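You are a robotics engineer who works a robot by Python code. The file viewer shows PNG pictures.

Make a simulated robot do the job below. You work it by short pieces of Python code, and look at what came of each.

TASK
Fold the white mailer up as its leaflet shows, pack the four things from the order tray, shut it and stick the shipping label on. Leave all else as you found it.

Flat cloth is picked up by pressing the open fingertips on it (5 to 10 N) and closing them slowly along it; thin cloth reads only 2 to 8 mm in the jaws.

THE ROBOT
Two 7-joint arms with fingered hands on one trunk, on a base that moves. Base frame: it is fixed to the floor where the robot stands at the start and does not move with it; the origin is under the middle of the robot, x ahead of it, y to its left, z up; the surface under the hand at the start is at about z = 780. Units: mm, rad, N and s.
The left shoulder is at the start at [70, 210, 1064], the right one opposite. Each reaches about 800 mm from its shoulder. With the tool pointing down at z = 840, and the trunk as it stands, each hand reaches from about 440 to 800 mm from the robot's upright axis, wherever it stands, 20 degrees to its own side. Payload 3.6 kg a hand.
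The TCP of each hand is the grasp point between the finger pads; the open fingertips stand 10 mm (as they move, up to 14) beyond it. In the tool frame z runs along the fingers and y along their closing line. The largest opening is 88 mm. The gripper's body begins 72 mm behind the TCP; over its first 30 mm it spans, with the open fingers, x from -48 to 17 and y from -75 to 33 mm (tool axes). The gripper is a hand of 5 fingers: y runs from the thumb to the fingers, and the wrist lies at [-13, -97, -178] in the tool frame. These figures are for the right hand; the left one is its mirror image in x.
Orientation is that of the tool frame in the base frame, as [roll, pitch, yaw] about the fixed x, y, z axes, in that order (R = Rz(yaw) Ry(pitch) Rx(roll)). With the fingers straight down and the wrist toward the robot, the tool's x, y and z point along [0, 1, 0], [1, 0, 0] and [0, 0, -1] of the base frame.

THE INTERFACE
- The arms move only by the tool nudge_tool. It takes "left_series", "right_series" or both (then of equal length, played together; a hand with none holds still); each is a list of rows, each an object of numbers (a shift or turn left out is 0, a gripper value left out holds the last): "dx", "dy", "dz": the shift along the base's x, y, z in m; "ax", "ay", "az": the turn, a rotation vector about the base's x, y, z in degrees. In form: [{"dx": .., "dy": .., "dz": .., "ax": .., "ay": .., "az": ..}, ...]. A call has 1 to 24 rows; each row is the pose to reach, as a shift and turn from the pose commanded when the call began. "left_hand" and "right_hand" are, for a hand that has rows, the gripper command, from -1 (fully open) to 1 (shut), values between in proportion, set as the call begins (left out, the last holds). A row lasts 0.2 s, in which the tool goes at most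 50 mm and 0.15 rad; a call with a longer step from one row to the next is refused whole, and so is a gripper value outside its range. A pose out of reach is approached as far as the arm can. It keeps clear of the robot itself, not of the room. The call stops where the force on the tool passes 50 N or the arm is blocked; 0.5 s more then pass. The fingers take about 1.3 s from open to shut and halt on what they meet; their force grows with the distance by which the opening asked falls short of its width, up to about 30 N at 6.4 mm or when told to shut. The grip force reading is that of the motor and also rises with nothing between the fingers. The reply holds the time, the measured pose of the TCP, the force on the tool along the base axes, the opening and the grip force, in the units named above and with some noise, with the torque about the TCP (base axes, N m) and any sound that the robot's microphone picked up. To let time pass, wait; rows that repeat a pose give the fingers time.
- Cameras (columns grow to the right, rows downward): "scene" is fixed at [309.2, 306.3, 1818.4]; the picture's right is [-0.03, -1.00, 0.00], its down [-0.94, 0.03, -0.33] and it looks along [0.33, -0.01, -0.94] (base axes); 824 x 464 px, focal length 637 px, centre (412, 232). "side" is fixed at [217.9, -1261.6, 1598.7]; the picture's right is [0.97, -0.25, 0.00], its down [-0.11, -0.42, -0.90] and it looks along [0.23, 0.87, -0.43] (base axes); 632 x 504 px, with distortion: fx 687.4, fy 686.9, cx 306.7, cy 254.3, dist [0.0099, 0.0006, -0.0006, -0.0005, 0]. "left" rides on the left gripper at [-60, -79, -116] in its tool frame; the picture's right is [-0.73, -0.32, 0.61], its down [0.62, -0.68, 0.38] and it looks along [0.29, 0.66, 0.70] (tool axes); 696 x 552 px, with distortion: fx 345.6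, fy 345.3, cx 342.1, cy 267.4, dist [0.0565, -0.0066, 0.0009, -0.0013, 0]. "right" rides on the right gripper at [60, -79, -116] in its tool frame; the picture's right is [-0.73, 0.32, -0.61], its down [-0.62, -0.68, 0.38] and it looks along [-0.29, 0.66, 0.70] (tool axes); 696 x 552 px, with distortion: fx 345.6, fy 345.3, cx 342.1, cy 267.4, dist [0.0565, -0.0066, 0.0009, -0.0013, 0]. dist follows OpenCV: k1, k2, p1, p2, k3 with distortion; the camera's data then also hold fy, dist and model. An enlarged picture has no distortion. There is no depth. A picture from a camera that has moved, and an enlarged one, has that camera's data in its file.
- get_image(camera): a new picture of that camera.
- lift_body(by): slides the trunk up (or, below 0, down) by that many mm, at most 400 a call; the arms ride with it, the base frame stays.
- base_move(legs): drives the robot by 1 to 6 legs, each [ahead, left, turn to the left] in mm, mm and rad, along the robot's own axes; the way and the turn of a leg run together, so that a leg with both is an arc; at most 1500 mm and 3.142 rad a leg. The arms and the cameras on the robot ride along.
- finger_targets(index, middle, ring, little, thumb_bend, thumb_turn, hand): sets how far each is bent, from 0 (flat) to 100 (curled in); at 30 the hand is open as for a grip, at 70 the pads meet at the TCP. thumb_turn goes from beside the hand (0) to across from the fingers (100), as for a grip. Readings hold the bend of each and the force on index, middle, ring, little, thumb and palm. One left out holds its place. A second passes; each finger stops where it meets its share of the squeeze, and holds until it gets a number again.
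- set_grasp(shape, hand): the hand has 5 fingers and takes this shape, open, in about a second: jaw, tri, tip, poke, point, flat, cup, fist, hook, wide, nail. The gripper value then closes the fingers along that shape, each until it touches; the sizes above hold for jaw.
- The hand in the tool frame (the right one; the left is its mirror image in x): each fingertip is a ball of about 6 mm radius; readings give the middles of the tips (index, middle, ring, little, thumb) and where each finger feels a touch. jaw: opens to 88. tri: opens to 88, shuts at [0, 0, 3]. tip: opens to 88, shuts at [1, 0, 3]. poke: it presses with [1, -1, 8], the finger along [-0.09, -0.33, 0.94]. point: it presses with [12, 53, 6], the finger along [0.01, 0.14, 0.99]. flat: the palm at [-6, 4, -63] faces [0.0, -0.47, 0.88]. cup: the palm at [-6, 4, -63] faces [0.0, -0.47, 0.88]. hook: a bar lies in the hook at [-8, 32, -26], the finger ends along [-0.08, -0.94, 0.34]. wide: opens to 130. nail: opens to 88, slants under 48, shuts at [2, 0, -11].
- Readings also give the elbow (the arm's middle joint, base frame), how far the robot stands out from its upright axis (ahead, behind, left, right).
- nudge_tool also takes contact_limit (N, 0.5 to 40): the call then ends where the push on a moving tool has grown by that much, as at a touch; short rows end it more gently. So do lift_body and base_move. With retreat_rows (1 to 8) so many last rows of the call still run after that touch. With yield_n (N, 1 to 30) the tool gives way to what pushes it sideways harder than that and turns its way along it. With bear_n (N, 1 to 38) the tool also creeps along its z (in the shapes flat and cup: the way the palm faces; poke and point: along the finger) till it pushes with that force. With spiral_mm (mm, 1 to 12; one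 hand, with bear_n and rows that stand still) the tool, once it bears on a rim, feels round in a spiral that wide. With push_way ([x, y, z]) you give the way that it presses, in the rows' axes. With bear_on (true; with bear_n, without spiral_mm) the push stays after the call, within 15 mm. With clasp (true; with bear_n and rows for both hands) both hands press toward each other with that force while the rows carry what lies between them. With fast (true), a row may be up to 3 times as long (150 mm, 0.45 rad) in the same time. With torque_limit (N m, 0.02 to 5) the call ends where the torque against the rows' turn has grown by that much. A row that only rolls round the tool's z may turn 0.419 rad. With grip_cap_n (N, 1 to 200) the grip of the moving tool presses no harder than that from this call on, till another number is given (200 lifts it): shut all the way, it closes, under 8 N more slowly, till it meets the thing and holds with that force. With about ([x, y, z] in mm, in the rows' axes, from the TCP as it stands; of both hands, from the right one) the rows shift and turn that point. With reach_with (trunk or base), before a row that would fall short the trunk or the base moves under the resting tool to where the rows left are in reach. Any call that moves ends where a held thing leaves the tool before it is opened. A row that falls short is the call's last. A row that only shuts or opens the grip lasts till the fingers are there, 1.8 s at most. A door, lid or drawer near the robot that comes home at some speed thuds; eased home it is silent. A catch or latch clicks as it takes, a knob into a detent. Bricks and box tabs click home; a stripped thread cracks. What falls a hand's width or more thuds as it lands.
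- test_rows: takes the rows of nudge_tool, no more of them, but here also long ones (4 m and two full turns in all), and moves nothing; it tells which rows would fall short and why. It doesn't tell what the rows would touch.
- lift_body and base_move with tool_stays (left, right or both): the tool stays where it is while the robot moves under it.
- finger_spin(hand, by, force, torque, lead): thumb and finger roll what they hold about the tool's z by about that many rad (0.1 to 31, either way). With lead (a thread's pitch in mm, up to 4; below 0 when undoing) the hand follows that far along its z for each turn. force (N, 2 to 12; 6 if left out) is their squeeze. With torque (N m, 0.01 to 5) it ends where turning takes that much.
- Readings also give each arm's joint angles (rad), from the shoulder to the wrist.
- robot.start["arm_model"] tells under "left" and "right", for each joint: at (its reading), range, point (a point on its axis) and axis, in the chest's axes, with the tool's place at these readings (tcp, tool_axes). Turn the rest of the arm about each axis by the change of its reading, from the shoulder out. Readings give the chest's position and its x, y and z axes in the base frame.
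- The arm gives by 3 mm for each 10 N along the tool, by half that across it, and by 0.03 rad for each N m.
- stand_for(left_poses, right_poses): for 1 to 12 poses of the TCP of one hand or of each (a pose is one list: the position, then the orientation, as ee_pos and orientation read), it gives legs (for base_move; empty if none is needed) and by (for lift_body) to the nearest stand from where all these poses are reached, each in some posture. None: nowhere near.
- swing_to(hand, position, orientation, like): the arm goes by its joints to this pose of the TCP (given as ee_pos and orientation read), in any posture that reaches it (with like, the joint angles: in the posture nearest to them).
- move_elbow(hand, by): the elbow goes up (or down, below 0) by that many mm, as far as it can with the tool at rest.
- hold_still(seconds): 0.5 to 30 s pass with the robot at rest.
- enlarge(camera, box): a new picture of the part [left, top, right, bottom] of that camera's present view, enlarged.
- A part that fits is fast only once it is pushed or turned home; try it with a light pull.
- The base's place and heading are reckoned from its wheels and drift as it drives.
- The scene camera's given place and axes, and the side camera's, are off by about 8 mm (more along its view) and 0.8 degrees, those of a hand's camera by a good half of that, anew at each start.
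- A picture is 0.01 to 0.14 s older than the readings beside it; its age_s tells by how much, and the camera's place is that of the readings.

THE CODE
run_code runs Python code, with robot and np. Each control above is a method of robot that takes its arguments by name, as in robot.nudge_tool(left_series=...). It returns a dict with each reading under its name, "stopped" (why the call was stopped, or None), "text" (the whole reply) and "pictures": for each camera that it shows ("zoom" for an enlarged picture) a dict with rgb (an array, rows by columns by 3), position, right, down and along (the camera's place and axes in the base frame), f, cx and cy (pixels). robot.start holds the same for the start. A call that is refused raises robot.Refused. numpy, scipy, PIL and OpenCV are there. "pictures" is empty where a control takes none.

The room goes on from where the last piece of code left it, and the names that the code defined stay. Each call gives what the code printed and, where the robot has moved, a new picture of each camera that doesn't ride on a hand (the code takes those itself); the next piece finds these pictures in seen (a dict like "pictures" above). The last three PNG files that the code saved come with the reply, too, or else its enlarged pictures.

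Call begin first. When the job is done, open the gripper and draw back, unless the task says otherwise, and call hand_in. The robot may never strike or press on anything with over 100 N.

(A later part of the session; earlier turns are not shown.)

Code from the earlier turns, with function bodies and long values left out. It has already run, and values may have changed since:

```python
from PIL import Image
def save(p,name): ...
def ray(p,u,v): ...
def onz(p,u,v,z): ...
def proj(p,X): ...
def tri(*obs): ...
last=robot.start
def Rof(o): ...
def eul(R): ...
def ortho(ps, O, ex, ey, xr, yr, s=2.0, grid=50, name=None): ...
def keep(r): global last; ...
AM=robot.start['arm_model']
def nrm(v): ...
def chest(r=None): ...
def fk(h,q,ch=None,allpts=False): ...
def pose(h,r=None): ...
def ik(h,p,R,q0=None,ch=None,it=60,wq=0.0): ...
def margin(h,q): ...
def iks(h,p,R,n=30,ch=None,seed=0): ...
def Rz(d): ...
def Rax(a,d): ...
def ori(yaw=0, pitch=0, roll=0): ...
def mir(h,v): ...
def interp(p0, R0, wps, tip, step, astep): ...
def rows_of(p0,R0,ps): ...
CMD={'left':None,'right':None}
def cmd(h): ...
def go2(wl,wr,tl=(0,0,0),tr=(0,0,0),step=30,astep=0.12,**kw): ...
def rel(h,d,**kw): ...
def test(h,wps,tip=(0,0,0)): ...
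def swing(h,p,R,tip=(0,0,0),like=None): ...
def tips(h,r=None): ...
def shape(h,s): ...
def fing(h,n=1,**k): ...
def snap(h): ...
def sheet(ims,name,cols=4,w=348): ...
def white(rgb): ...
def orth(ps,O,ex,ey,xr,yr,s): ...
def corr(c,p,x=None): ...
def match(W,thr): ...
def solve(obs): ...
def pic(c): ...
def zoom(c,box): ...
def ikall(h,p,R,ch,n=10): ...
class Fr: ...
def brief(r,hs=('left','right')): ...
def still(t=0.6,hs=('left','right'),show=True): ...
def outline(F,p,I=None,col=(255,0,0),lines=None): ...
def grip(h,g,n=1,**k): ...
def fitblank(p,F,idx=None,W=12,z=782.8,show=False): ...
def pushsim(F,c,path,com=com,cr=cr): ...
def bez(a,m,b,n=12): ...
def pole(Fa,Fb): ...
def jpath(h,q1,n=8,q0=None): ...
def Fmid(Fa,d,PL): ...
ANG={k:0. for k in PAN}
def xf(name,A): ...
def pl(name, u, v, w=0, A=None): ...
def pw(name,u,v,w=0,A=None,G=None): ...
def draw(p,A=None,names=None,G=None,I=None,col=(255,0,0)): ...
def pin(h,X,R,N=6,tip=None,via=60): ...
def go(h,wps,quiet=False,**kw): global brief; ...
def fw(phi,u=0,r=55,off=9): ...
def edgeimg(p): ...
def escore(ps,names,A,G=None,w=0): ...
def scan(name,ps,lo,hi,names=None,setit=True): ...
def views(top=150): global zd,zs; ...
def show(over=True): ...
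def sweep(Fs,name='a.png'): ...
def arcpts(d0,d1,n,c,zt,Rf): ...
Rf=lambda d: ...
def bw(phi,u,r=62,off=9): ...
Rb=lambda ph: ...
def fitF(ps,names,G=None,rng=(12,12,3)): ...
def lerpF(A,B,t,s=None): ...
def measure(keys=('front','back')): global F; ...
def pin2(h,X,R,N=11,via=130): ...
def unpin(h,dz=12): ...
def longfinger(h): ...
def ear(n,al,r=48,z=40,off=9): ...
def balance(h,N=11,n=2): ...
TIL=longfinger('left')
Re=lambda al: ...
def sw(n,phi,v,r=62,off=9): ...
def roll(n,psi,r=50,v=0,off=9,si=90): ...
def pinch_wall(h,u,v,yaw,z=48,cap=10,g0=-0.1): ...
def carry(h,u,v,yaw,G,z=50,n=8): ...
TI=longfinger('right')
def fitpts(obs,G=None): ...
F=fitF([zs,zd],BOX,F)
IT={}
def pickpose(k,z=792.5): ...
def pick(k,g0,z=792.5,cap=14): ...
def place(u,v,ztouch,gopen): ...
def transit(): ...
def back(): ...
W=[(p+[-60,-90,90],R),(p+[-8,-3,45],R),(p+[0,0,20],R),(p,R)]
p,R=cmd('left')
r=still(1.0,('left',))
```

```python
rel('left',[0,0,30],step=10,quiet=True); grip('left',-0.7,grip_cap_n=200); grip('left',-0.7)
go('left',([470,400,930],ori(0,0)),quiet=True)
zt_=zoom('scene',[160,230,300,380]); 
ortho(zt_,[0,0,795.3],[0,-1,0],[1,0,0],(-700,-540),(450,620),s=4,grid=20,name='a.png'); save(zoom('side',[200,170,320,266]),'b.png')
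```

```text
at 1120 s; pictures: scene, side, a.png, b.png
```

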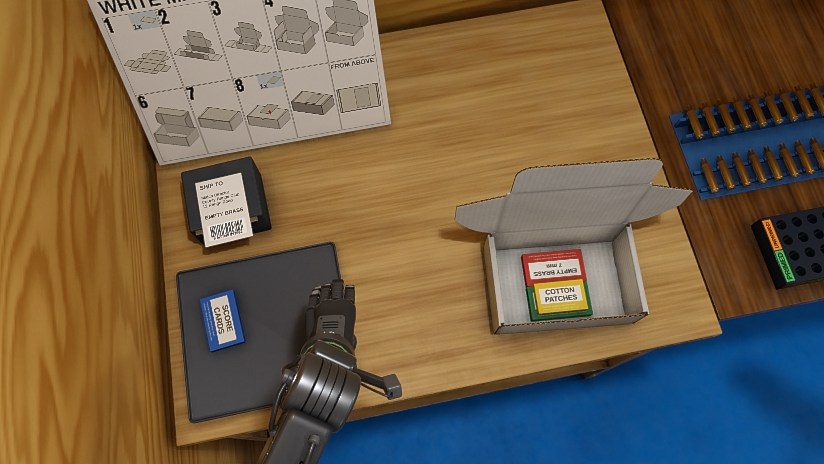

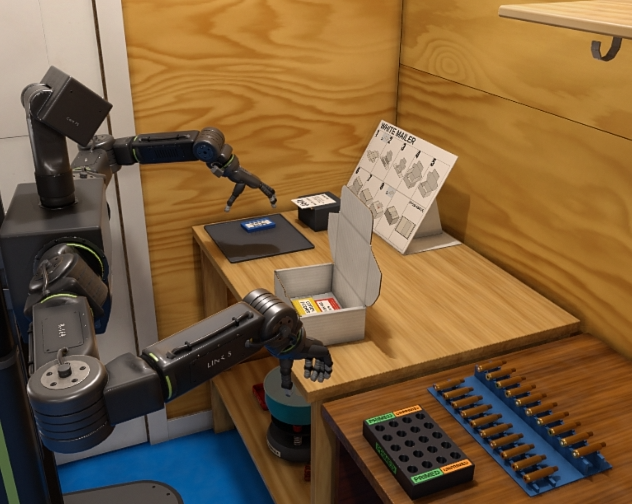

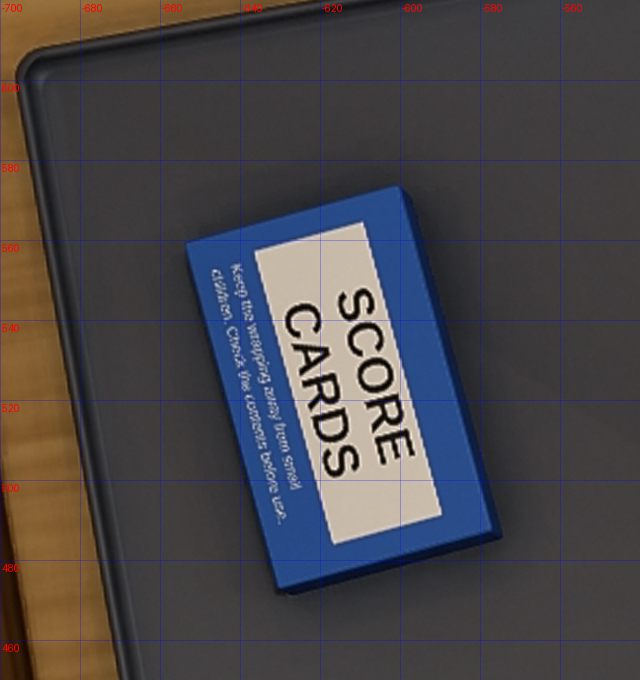

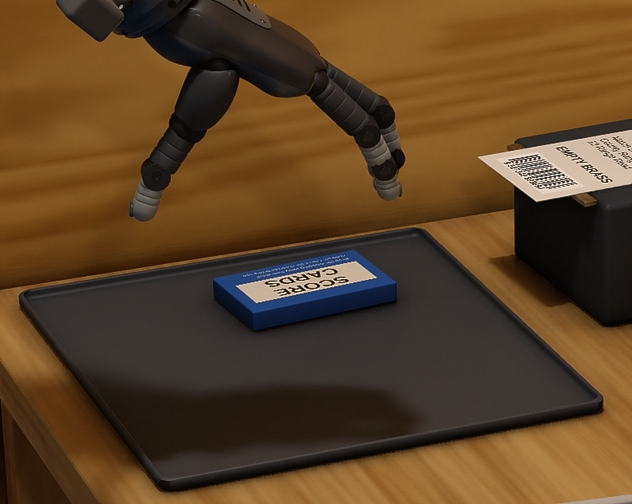

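```python
IT['blue'].update(c=np.array([523.1,615.3,795.3]),h=15)
p,R=pickpose('blue',794.3); R=ori(15,1.2); grip('left',-0.64)
go('left',[(p+[0,-30,70],R),(p+[0,0,25],R)],step=15,quiet=True); go('left',[(p,R)],step=3,contact_limit=3)
r=grip('left',1,n=3,grip_cap_n=11); r=still(1.0,('left',)); print(r.get('left_touch'),r['left_grasp_force'])
if r['left_finger forces'][4]>6:
    rel('left',[0,0,12],step=3,quiet=True); r=still(1.5,('left',)); print(r.get('left_touch'))
save(pic('left'),'a.png'); save(zoom('side',[200,170,320,266]),'b.png')
```

```text
L p=[524.9 609.  794.3] F=[-0.5 -0.5  0. ] ff=[0.0, 0.0, 0.1, 0.0, 0.0, 0.0] w=105.8 q=[1.11, 1.37, -1.32, 1.16, 1.54, -0.69, 0.05]
L p=[524.4 609.  794.7] F=[-0.3  0.2  1.8] ff=[4.1, 3.2, 2.4, 0.0, 10.1, 0.0] w=84.5 q=[1.11, 1.37, -1.32, 1.15, 1.54, -0.69, 0.05]
[[-4.6, 42.6, -0.3], [9.1, 43.0, 2.7], [23.1, 43.4, 0.1], None, [-0.1, -47.7, -0.6]] 11.6
L p=[524.8 608.7 807.2] F=[ 0.1 -0.1 -0.4] ff=[4.0, 3.2, 2.8, 0.0, 9.2, 0.1] w=83.3 q=[1.13, 1.38, -1.31, 1.17, 1.53, -0.72, 0.06]
[[-4.7, 42.7, 0.0], [9.2, 43.1, 4.2], [23.5, 42.6, -0.3], None, [0.0, -46.6, -0.2]]
at 1133 s; pictures: scene, side, a.png, b.png
```

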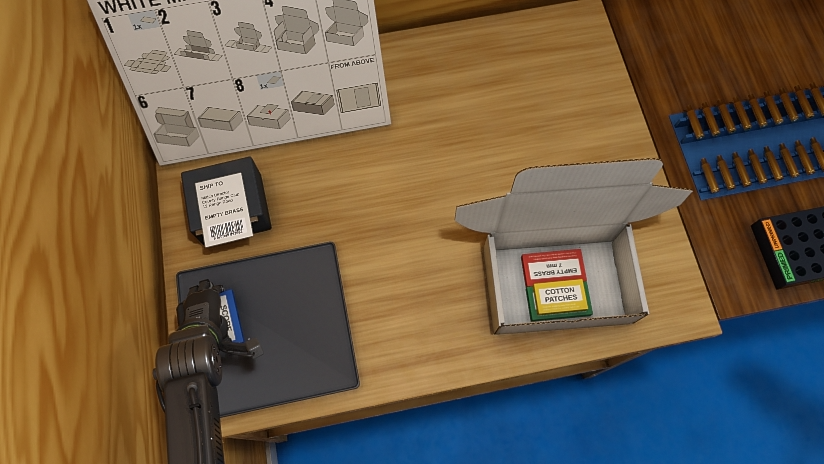

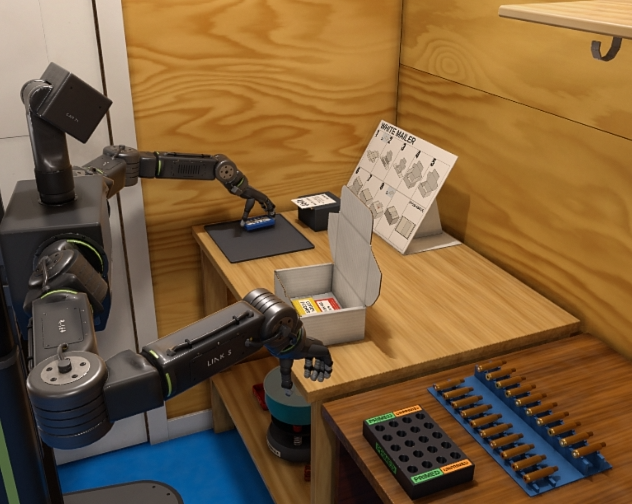

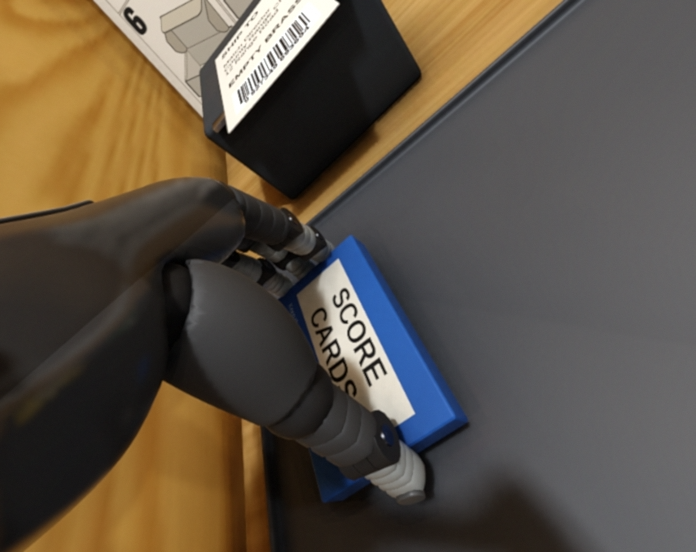

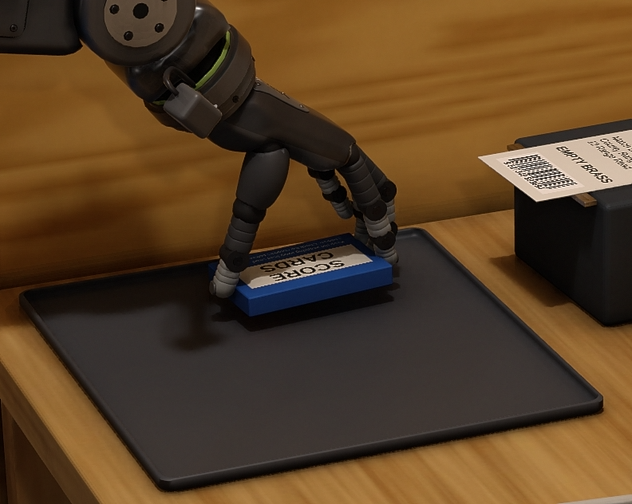

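```python
r=go('left',[(np.array([520,560,815.]),ori(5,1)),(np.array([520,340,815.]),ori(-60,1))],step=15,astep=0.08); print(r.get('left_touch'))
if r['left_grip_width']>78:
    go('left',[(np.array([525,310,890.]),ori(-70,1)),(F.P(-150,0,112),F.R(-90,1)),(F.P(-3,15,112),F.R(-90,1)),(F.P(-3,28,50),F.R(-90,1))],step=14,astep=0.08)
    r=go('left',[(F.P(-3,28,24),F.R(-90,1))],step=2,contact_limit=2.0); print(F.L(pose('left')[0]))
    views(); save(zs,'c.png'); save(pic('left'),'a.png')
```

```text
L p=[518.4 338.9 815.8] F=[-0.3  0.  -1. ] ff=[3.5, 2.8, 2.9, 0.0, 9.1, 0.1] w=79.1 q=[1.19, 1.23, -1.31, 1.54, 1.97, -1.02, -0.92]
[[-5.4, 43.3, 0.1], [8.8, 42.8, 2.9], [23.0, 43.0, -0.1], None, [-0.5, -47.5, -1.3]]
L p=[591.5  66.2 833.8] F=[-1.5 -0.3 -0.5] ff=[4.9, 4.1, 2.0, 0.0, 10.1, 0.0] w=84.7 q=[1.41, 0.48, -1.5, 1.16, 1.98, -1.09, -1.0]
L p=[590.3  66.3 814.2] F=[-0.4 -0.7  0.7] ff=[4.8, 4.5, 2.0, 0.1, 10.3, 0.0] w=82.8 q=[1.38, 0.47, -1.52, 1.14, 1.99, -1.06, -1.04]
stopped in row 12 (left hand): the force on the tool changed by as much as was asked; the commanded pose now lies on the row's line, as far along as the tool got
[-2.  27.4 31.4]
at 1150 s; pictures: scene, side, c.png, a.png
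```

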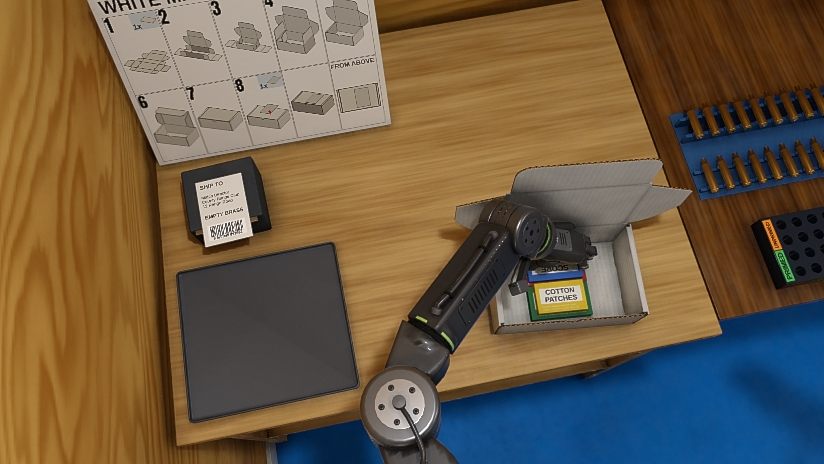

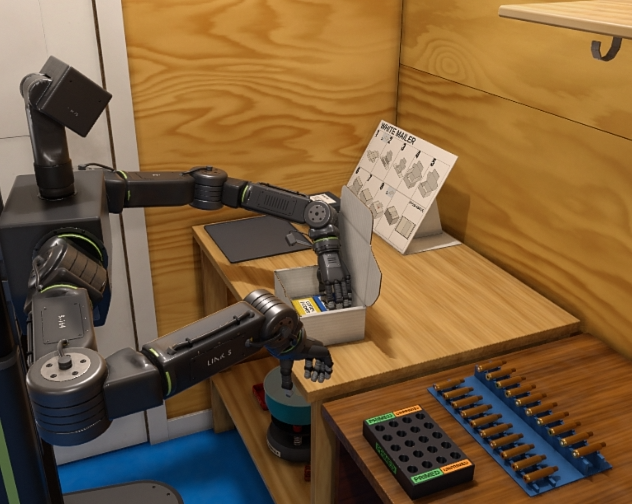

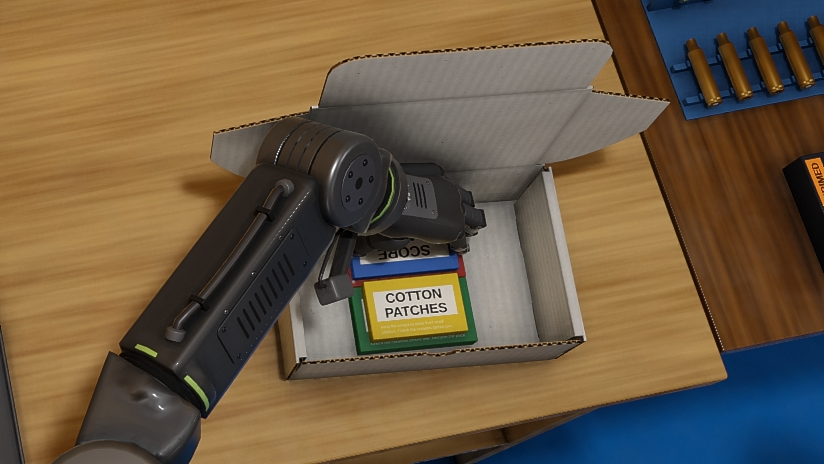

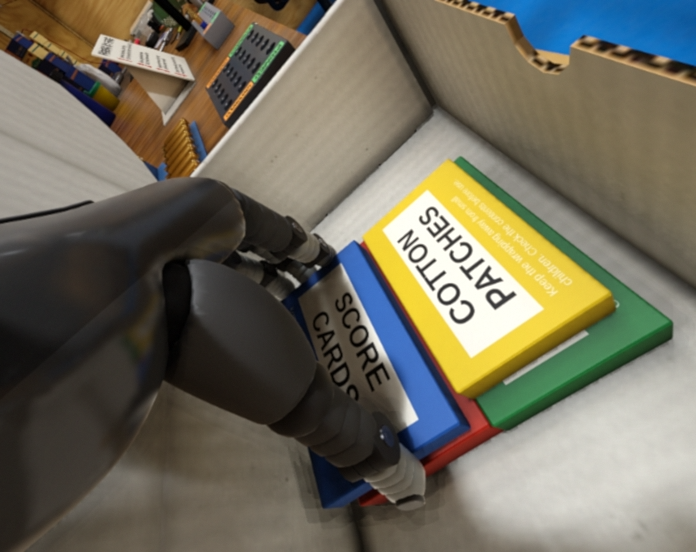

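```python
r=grip('left',-0.62,n=2,grip_cap_n=200); brief(r,('left',))
CMD['left']=None
rel('left',[0,0,25],step=5)
go('left',[(F.P(-2,12,125),F.R(-90,0))],step=12)
back()
views(); show()
```

```text
L p=[590.8  66.7 813.9] F=[-0.1  0.1  0.3] ff=[0.0, 0.0, 0.1, 0.1, 0.0, 0.0] w=102.9 q=[1.38, 0.47, -1.52, 1.14, 1.99, -1.06, -1.04]
L p=[589.8  66.7 838.2] F=[-0.5 -0.4 -0.2] ff=[0.1, 0.0, 0.0, 0.0, 0.0, 0.0] w=102.9 q=[1.41, 0.48, -1.5, 1.16, 1.99, -1.1, -1.0]
L p=[574.3  67.1 908.4] F=[-0.2  0.1 -0.4] ff=[0.0, 0.1, 0.0, 0.0, 0.0, 0.0] w=102.9 q=[1.52, 0.54, -1.48, 1.3, 1.98, -1.17, -0.85]
at 1159 s; pictures: scene, side, a.png, b.png
```

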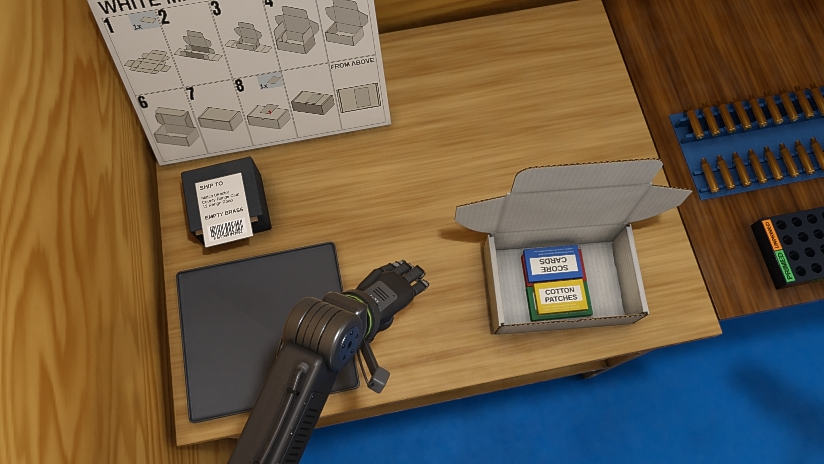

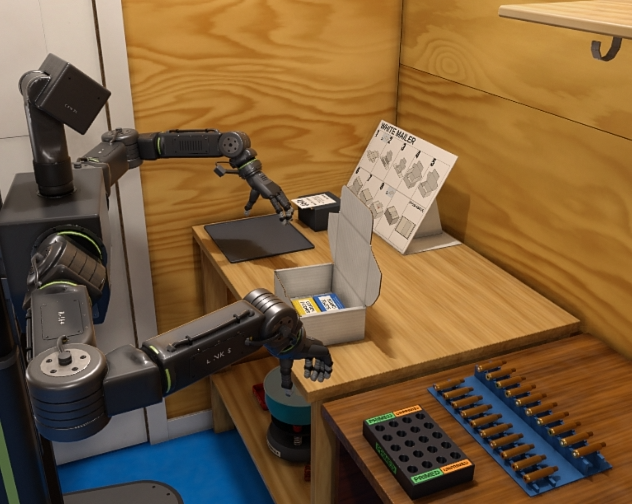

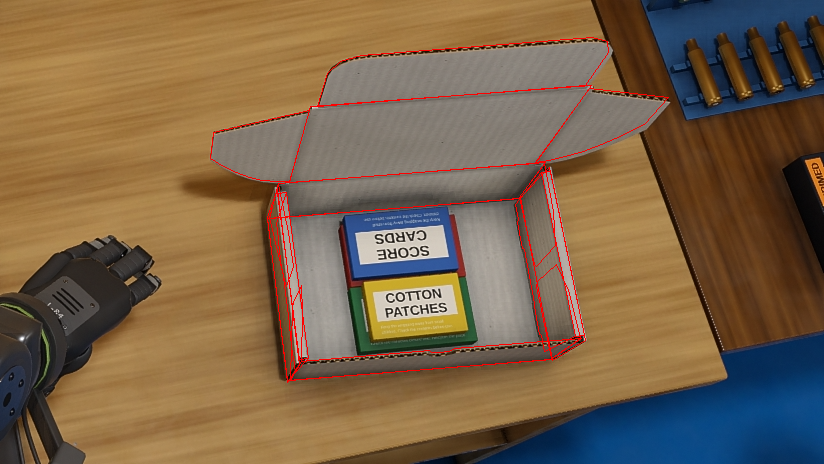

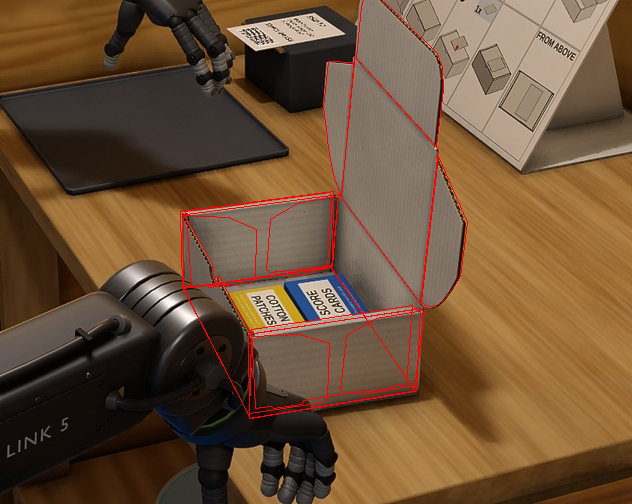

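```python
import os,glob
print(sorted(glob.glob('*.png')))
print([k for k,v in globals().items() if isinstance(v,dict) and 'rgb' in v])
z1=zoom('scene',[140,85,300,160]); save(z1,'a.png')
z2=zoom('scene',[165,150,285,255]); save(z2,'b.png')
s0=robot.start['pictures']['scene']['rgb']
Image.fromarray(s0[250:430,170:370]).resize((1000,900),Image.LANCZOS).save('c.png')
```

```text
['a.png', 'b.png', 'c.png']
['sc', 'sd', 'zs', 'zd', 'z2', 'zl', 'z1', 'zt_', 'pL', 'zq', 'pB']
at 1159 s; pictures: a.png, b.png, c.png
```

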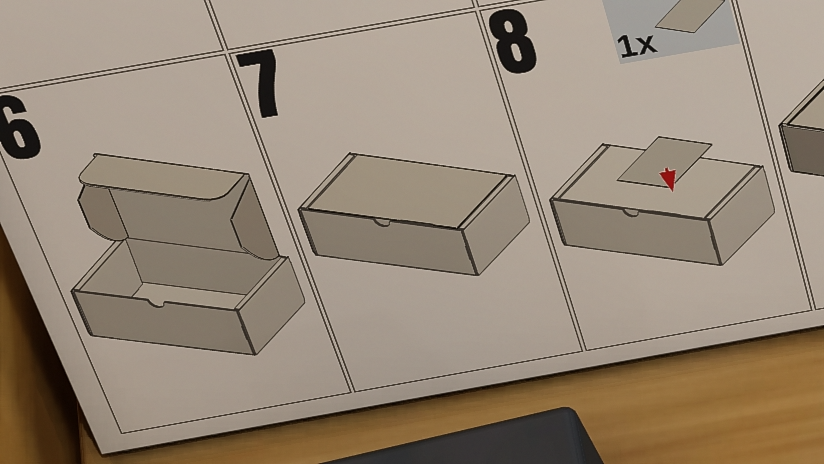

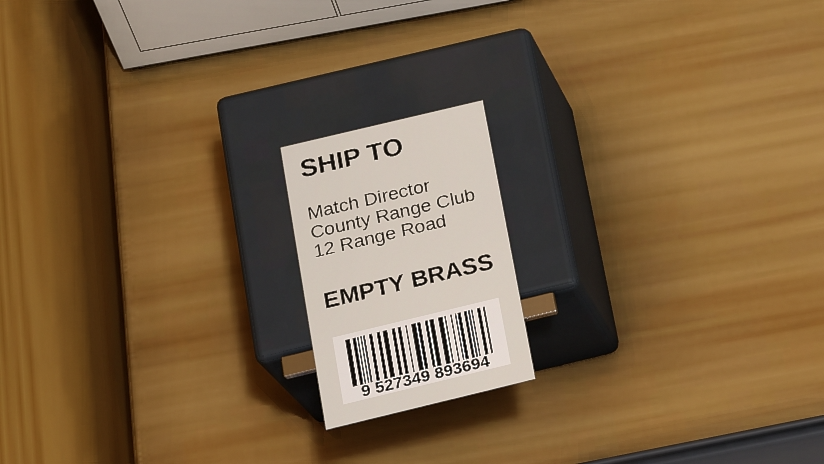

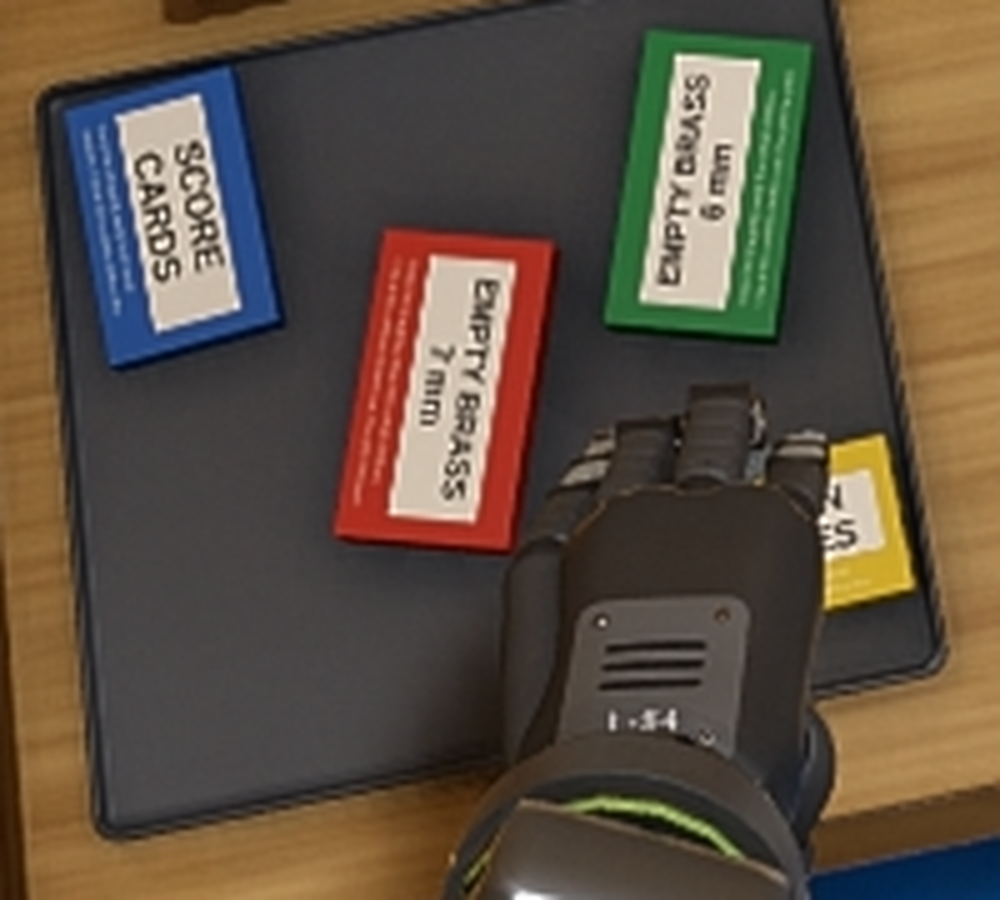

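```python
print(np.array(AM['left']['range']).T, np.array(AM['right']['range']).T)
print(TI,TIL,chest())
def du(n,al,r=42,s=42,off=9,lid=0):
    sg=1 if n=='duR' else -1
    return pw(n,sg*(102.5+r),150+s,-off,{n:al,'lid':lid})
for al in (0,30,60,90,110): print(al,F.L(du('duR',al)),du('duR',al))
for yaw in (60,75,90):
    for al in (0,110):
        R=F.R(yaw,0); p=du('duR',al)-R@TI
        q,e,a=ik('right',p,R); print(yaw,al,np.round(q,2),round(e,1),round(a,1),margin('right',q).min().round(2))
print(last['right_joint angles'],last['left_joint angles'])
```

```text
[[-1.2 -0.4 -2.6  0.  -2.9 -1.4 -3. ]
 [ 3.   2.6  2.6  2.5  2.9  1.4  3. ]] [[-1.2 -0.4 -2.6  0.  -2.9 -1.4 -3. ]
 [ 3.   2.6  2.6  2.5  2.9  1.4  3. ]]
[ 10.   79.6 -19.6] [-10.2  81.  -20.8] (array([   2.5,    0. , 1086.2]), array([[ 1.,  0.,  0.],
       [ 0.,  1., -0.],
       [-0.,  0.,  1.]]))
0 [144.5  89.3 119.1] [659.2 -77.  901.9]
30 [143.4  67.2 120.6] [637.  -77.  903.4]
60 [131.3  48.6 121.9] [617.8 -65.8 904.7]
90 [111.5  38.5 122.6] [606.8 -46.5 905.4]
110 [ 96.6  37.9 122.7] [605.5 -31.7 905.5]
60 0 [ 1.8  0.6 -2.   1.2  2.3 -0.8 -0.8] 0.0 0.0 0.52
60 110 [ 1.9  0.6 -2.1  1.5  2.2 -0.7 -0.5] 0.0 0.0 0.46
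75 0 [ 1.7  0.4 -2.   0.8  2.5 -1.1 -1.2] 0.0 0.0 0.29
75 110 [ 1.8  0.6 -2.   1.2  2.4 -0.9 -1. ] 0.0 0.0 0.47
90 0 [ 1.6  0.2 -2.2  0.3  2.9 -1.4 -1.6] 14.4 2.2 0.0
90 110 [ 1.7  0.4 -1.9  0.9  2.5 -1.2 -1.4] 0.0 0.0 0.22
[2.339, 1.599, -2.34, 2.096, 1.696, -0.948, -0.234] [1.511, 1.365, -1.436, 1.805, 1.81, -1.042, -0.4]
at 1159 s; pictures: none, as the robot has not moved
```

```python
shape('left','jaw'); shape('left','jaw'); r=grip('left',-0.1,n=2); print(r['left_grip_width'],r['left_fingertips'])
TI=longfinger('right')
CMD['left']=CMD['right']=None
go('left',[(F.P(-100,-30,140),F.R(-80,0))],step=25,quiet=True)
pin2('left',F.P(0,-36,33),F.R(-90,0),N=8,via=100)
print(F.L(tips('left')[0]),F.L(tips('left')[4]))
Rr=F.R(65,0)
go('right',[(F.P(290,20,140),F.R(55,0)),(F.P(215,112,122),Rr)],tip=TI,step=25)
views(); show()
```

```text
48.6 [[-4.5, 30.0, 3.8], [9.1, 29.9, 2.7], [22.5, 30.4, 0.9], [35.9, 32.2, -10.7], [0.4, -29.7, 4.2]]
[[10.6, 80.5, -20.9], [-8.1, -5.5, -47.7], [-20.6, -7.3, -52.7], [-30.6, -7.8, -56.2], [14.8, 26.0, -21.7]]
L p=[528.4  60.3 822.7] F=[0.4 0.1 7.2] ff=[3.5, 1.3, 0.1, 0.0, 2.9, 0.0] w=48.8 q=[1.38, 0.62, -1.56, 1.51, 1.87, -0.96, -0.79]
[ 30.8 -40.1  36.4] [-29.9 -34.8  37.2]
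R p=[ 666.4 -223.7  884.9] F=[ 0.1 -0.7  1. ] ff=[0.1, 0.0, 0.1, 0.0, 0.0, 0.1] w=40.0 q=[1.65, 0.53, -1.88, 0.74, 2.42, -1.13, -1.18]
at 1179 s; pictures: scene, side, a.png, b.png
```

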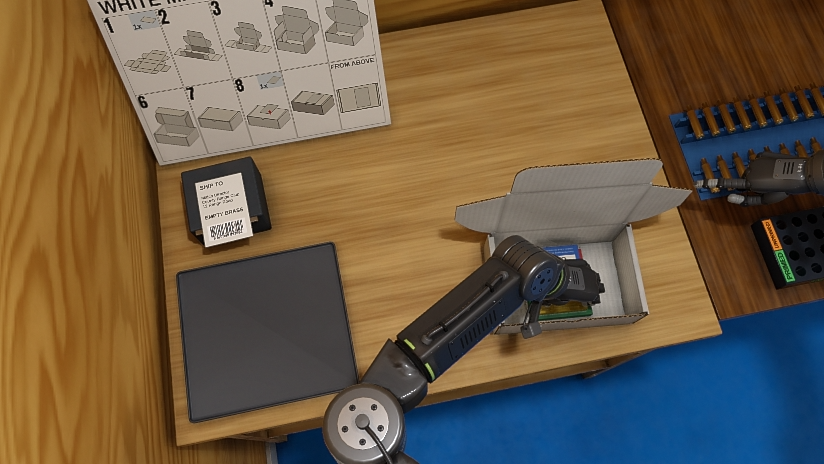

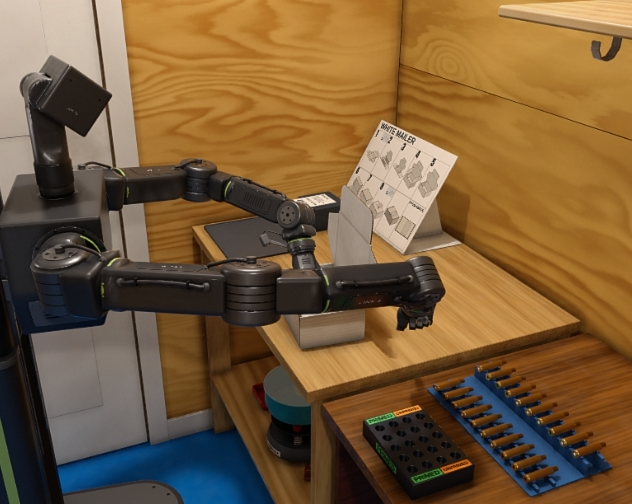

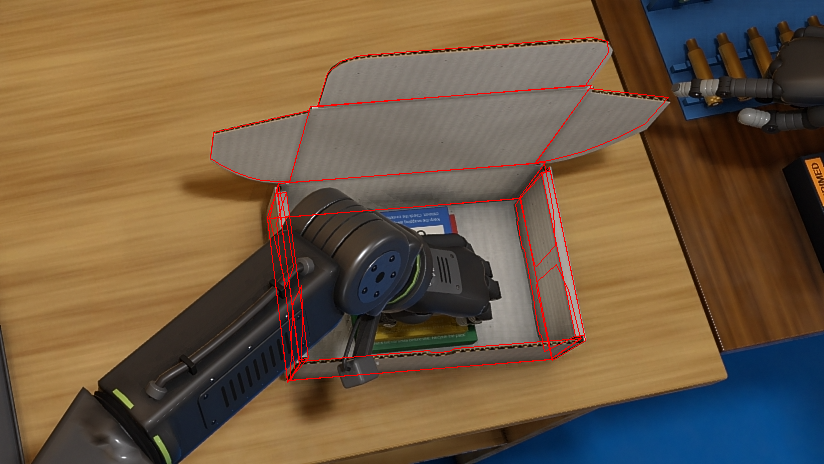

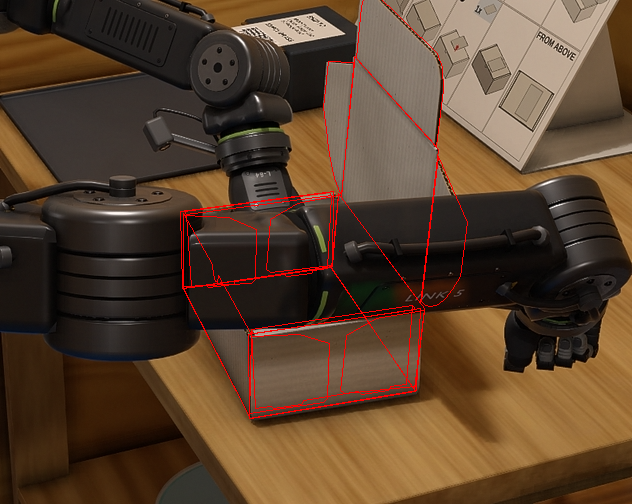

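```python
go('right',[(F.P(150,108,122),Rr)],tip=TI,step=10)
for al,ld in ((10,0),(25,3),(40,6),(55,7)):
    go('right',[(du('duR',al,r=45,lid=ld),Rr)],tip=TI,step=5)
views(); scan('lid',[zs],-10,30,['lid','tuck']); scan('duR',[zs],0,100); show()
```

```text
R p=[ 658.3 -160.1  885.5] F=[-0.4 -1.   1.3] ff=[0.0, 0.0, 0.1, 0.0, 0.0, 0.1] w=40.0 q=[1.67, 0.5, -1.9, 0.92, 2.36, -0.99, -1.01]
R p=[ 630.5 -159.7  881.8] F=[ 1.6 -0.2 -0.7] ff=[1.0, 0.0, 0.1, 0.0, 0.0, 0.0] w=39.9 q=[1.73, 0.6, -1.97, 1.13, 2.34, -0.9, -0.93]
R p=[ 617.4 -157.8  883.9] F=[ 1.1 -0.2  0.8] ff=[1.4, 0.0, 0.0, 0.0, 0.1, 0.0] w=37.9 q=[1.75, 0.64, -1.98, 1.23, 2.31, -0.86, -0.89]
R p=[ 603.4 -155.   881.2] F=[ 0.6 -0.5  0.5] ff=[1.7, 0.0, 0.0, 0.0, 0.0, 0.0] w=38.0 q=[1.77, 0.68, -2.0, 1.32, 2.29, -0.82, -0.84]
R p=[ 595.  -150.2  881.4] F=[ 2.2 -2.5 -0.4] ff=[2.7, 0.0, 0.0, 0.0, 0.0, 0.0] w=42.3 q=[1.79, 0.69, -2.01, 1.39, 2.25, -0.79, -0.79]
lid [(5, 59), (13, 26), (29, 18)]
duR [(93, 4), (79, 2), (65, 2)]
at 1187 s; pictures: scene, side, a.png, b.png
```

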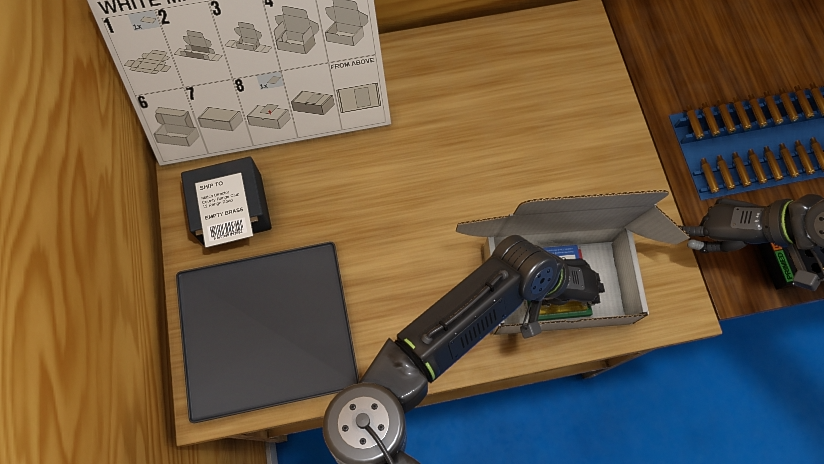

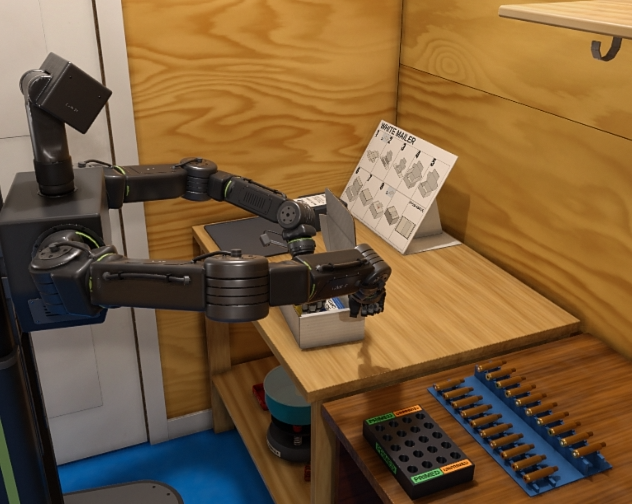

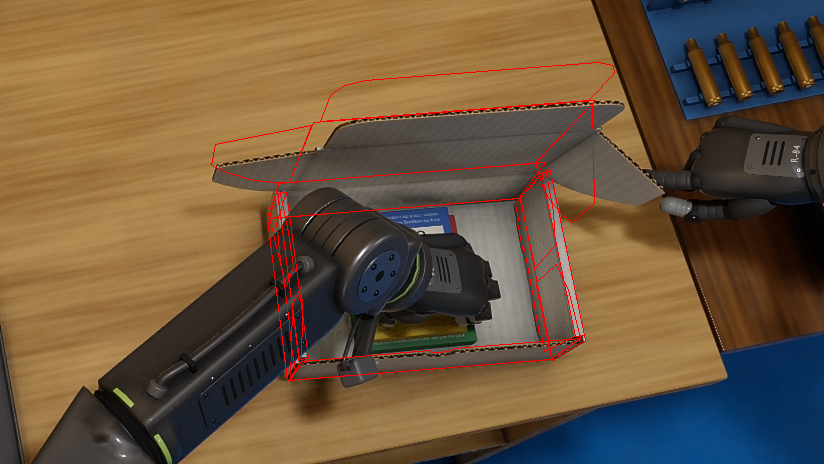

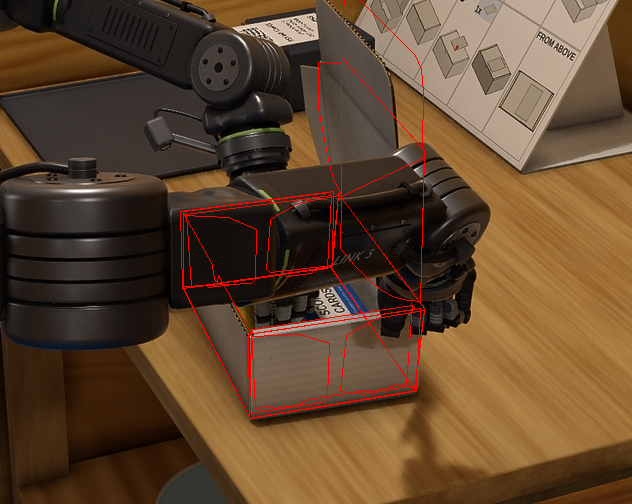

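```python
ANG['lid']=13; scan('duR',[zs],0,100); print(F.L(tips('right')[0]),last['right_fingertips'][0])
for al,ld in ((70,10),(85,6)):
    go('right',[(du('duR',al,r=45,s=46,lid=ld),Rr)],tip=TI,step=5); print(F.L(tips('right')[0]),last['right_fingertips'][0])
views(); scan('lid',[zs],-10,30,['lid','tuck','duL']); scan('duR',[zs],0,130); show()
```

```text
duR [(46, 9), (83, 5), (39, 5)]
[134.5  47.5 121.3] [11.3, 83.3, -22.7]
R p=[ 582.7 -139.7  882.3] F=[ 1.5 -0.7  0.5] ff=[2.3, 0.0, 0.0, 0.0, 0.0, 0.0] w=35.8 q=[1.81, 0.7, -2.03, 1.45, 2.23, -0.76, -0.73]
[134.4  38.1 115. ] [4.1, 74.5, -15.2]
R p=[ 580.1 -128.2  886.6] F=[ 1.4 -1.4 -0.9] ff=[2.0, 0.1, 0.1, 0.0, 0.0, 0.0] w=34.9 q=[1.85, 0.68, -2.06, 1.47, 2.25, -0.74, -0.71]
[120.7  33.2 117.9] [7.5, 75.1, -14.0]
lid [(9, 60), (-1, 57), (29, 22)]
duR [(64, 7), (83, 6), (94, 6)]
at 1190 s; pictures: scene, side, a.png, b.png
```

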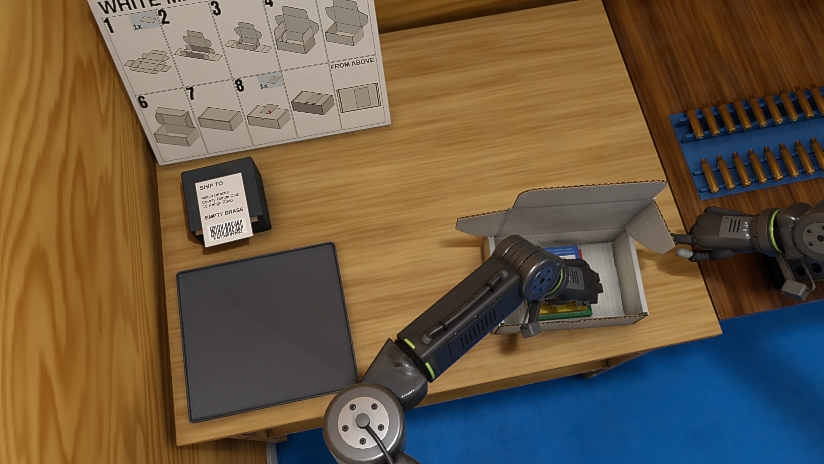

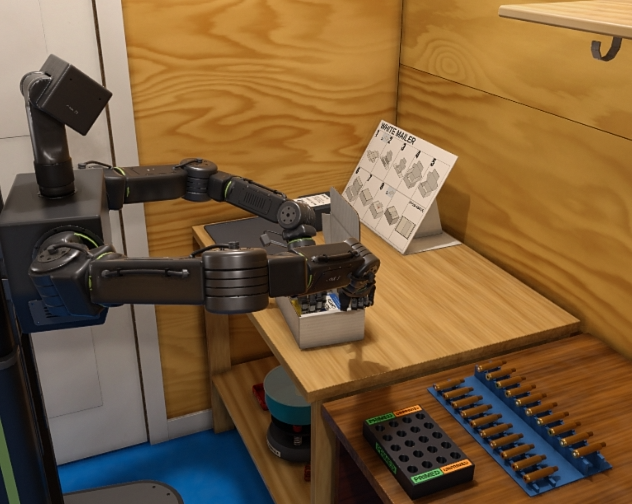

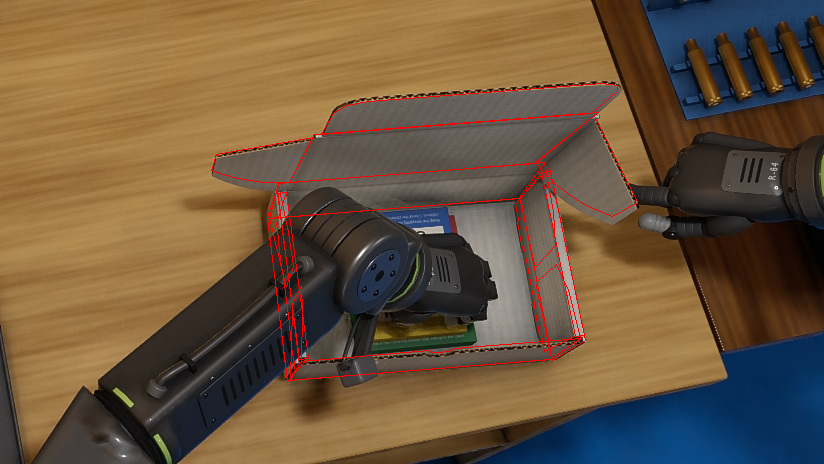

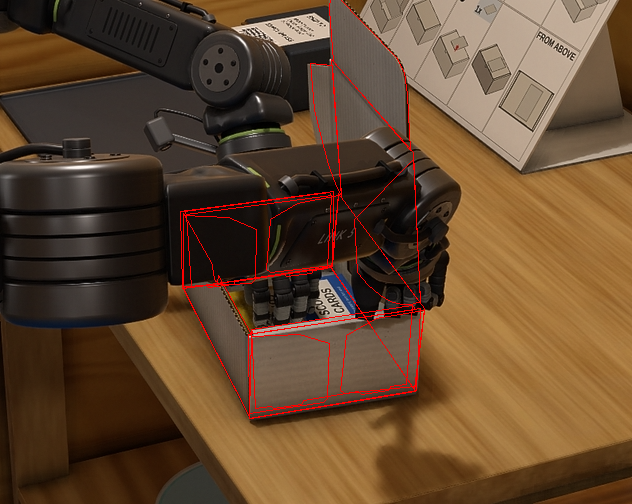

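```python
print(proj(zs,tips('right')))
for (u,v,z) in ((103,32,125),(92,33,126)):
    go('right',[(F.P(u,v,z),Rr)],tip=TI,step=4); print(F.L(tips('right')[0]),last['right_fingertips'][0])
views(); scan('lid',[zs],-10,15,['lid','tuck','duL']); scan('duR',[zs],60,130); show()
```

```text
[[584.6 196.8]
 [709.4 199.8]
 [718.1 183.8]
 [723.6 170.8]
 [648.  223.2]]
R p=[ 578.3 -115.4  889.2] F=[-1.  -1.7  0.3] ff=[1.7, 0.0, 0.1, 0.0, 0.0, 0.0] w=45.7 q=[1.85, 0.65, -2.06, 1.48, 2.24, -0.73, -0.68]
[ 96.9  33.6 133.6] [10.3, 85.8, -27.0]
R p=[ 577.5 -103.9  889.8] F=[-0.6 -0.3  0.5] ff=[1.6, 0.1, 0.0, 0.1, 0.0, 0.1] w=42.9 q=[1.85, 0.63, -2.06, 1.47, 2.23, -0.72, -0.66]
[ 89.3  34.3 131. ] [7.7, 82.6, -23.8]
lid [(-3, 79)]
duR [(118, 12), (125, 9), (81, 2)]
at 1194 s; pictures: scene, side, a.png, b.png
```

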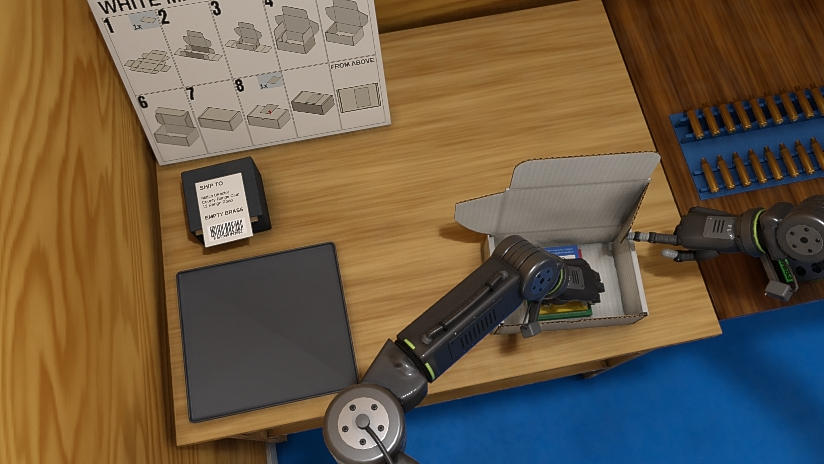

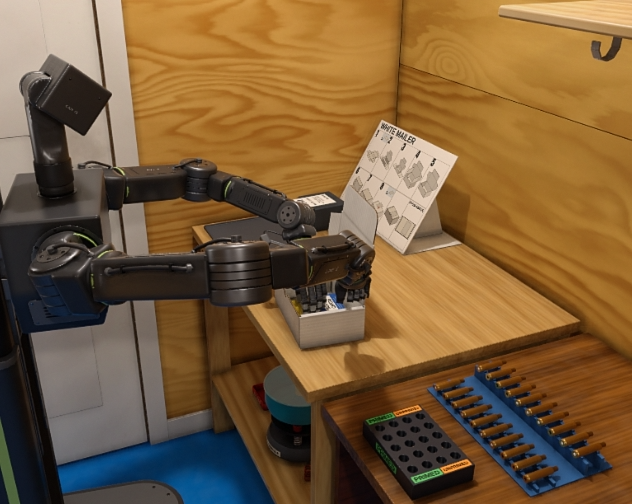

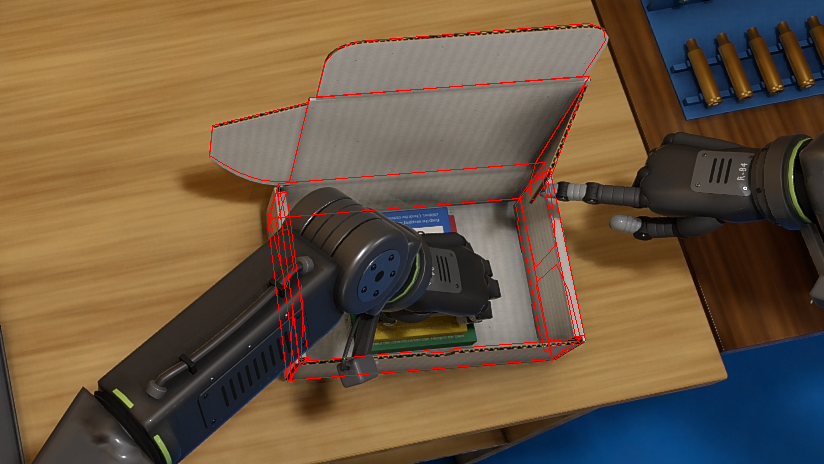

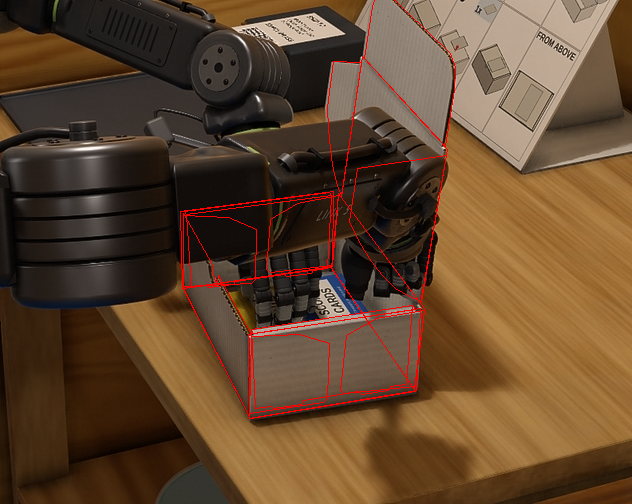

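```python
go('right',[(F.P(140,33,126),Rr)],tip=TI,step=5,quiet=True)
go('right',[(F.P(200,10,140),F.R(55,0))],tip=TI,step=20)
views(); scan('lid',[zs,zd],-10,15,['lid','tuck','duL']); scan('duR',[zs,zd],50,130); show()
```

```text
R p=[ 549.7 -209.7  903.5] F=[ 1.2 -0.3  0. ] ff=[0.0, 0.0, 0.0, 0.0, 0.1, 0.1] w=40.1 q=[1.99, 0.93, -2.16, 1.66, 2.15, -0.73, -0.57]
lid [(-3, 190), (15, 0), (8, -9)]
duR [(84, 32), (130, 11), (114, 0)]
at 1200 s; pictures: scene, side, a.png, b.png
```

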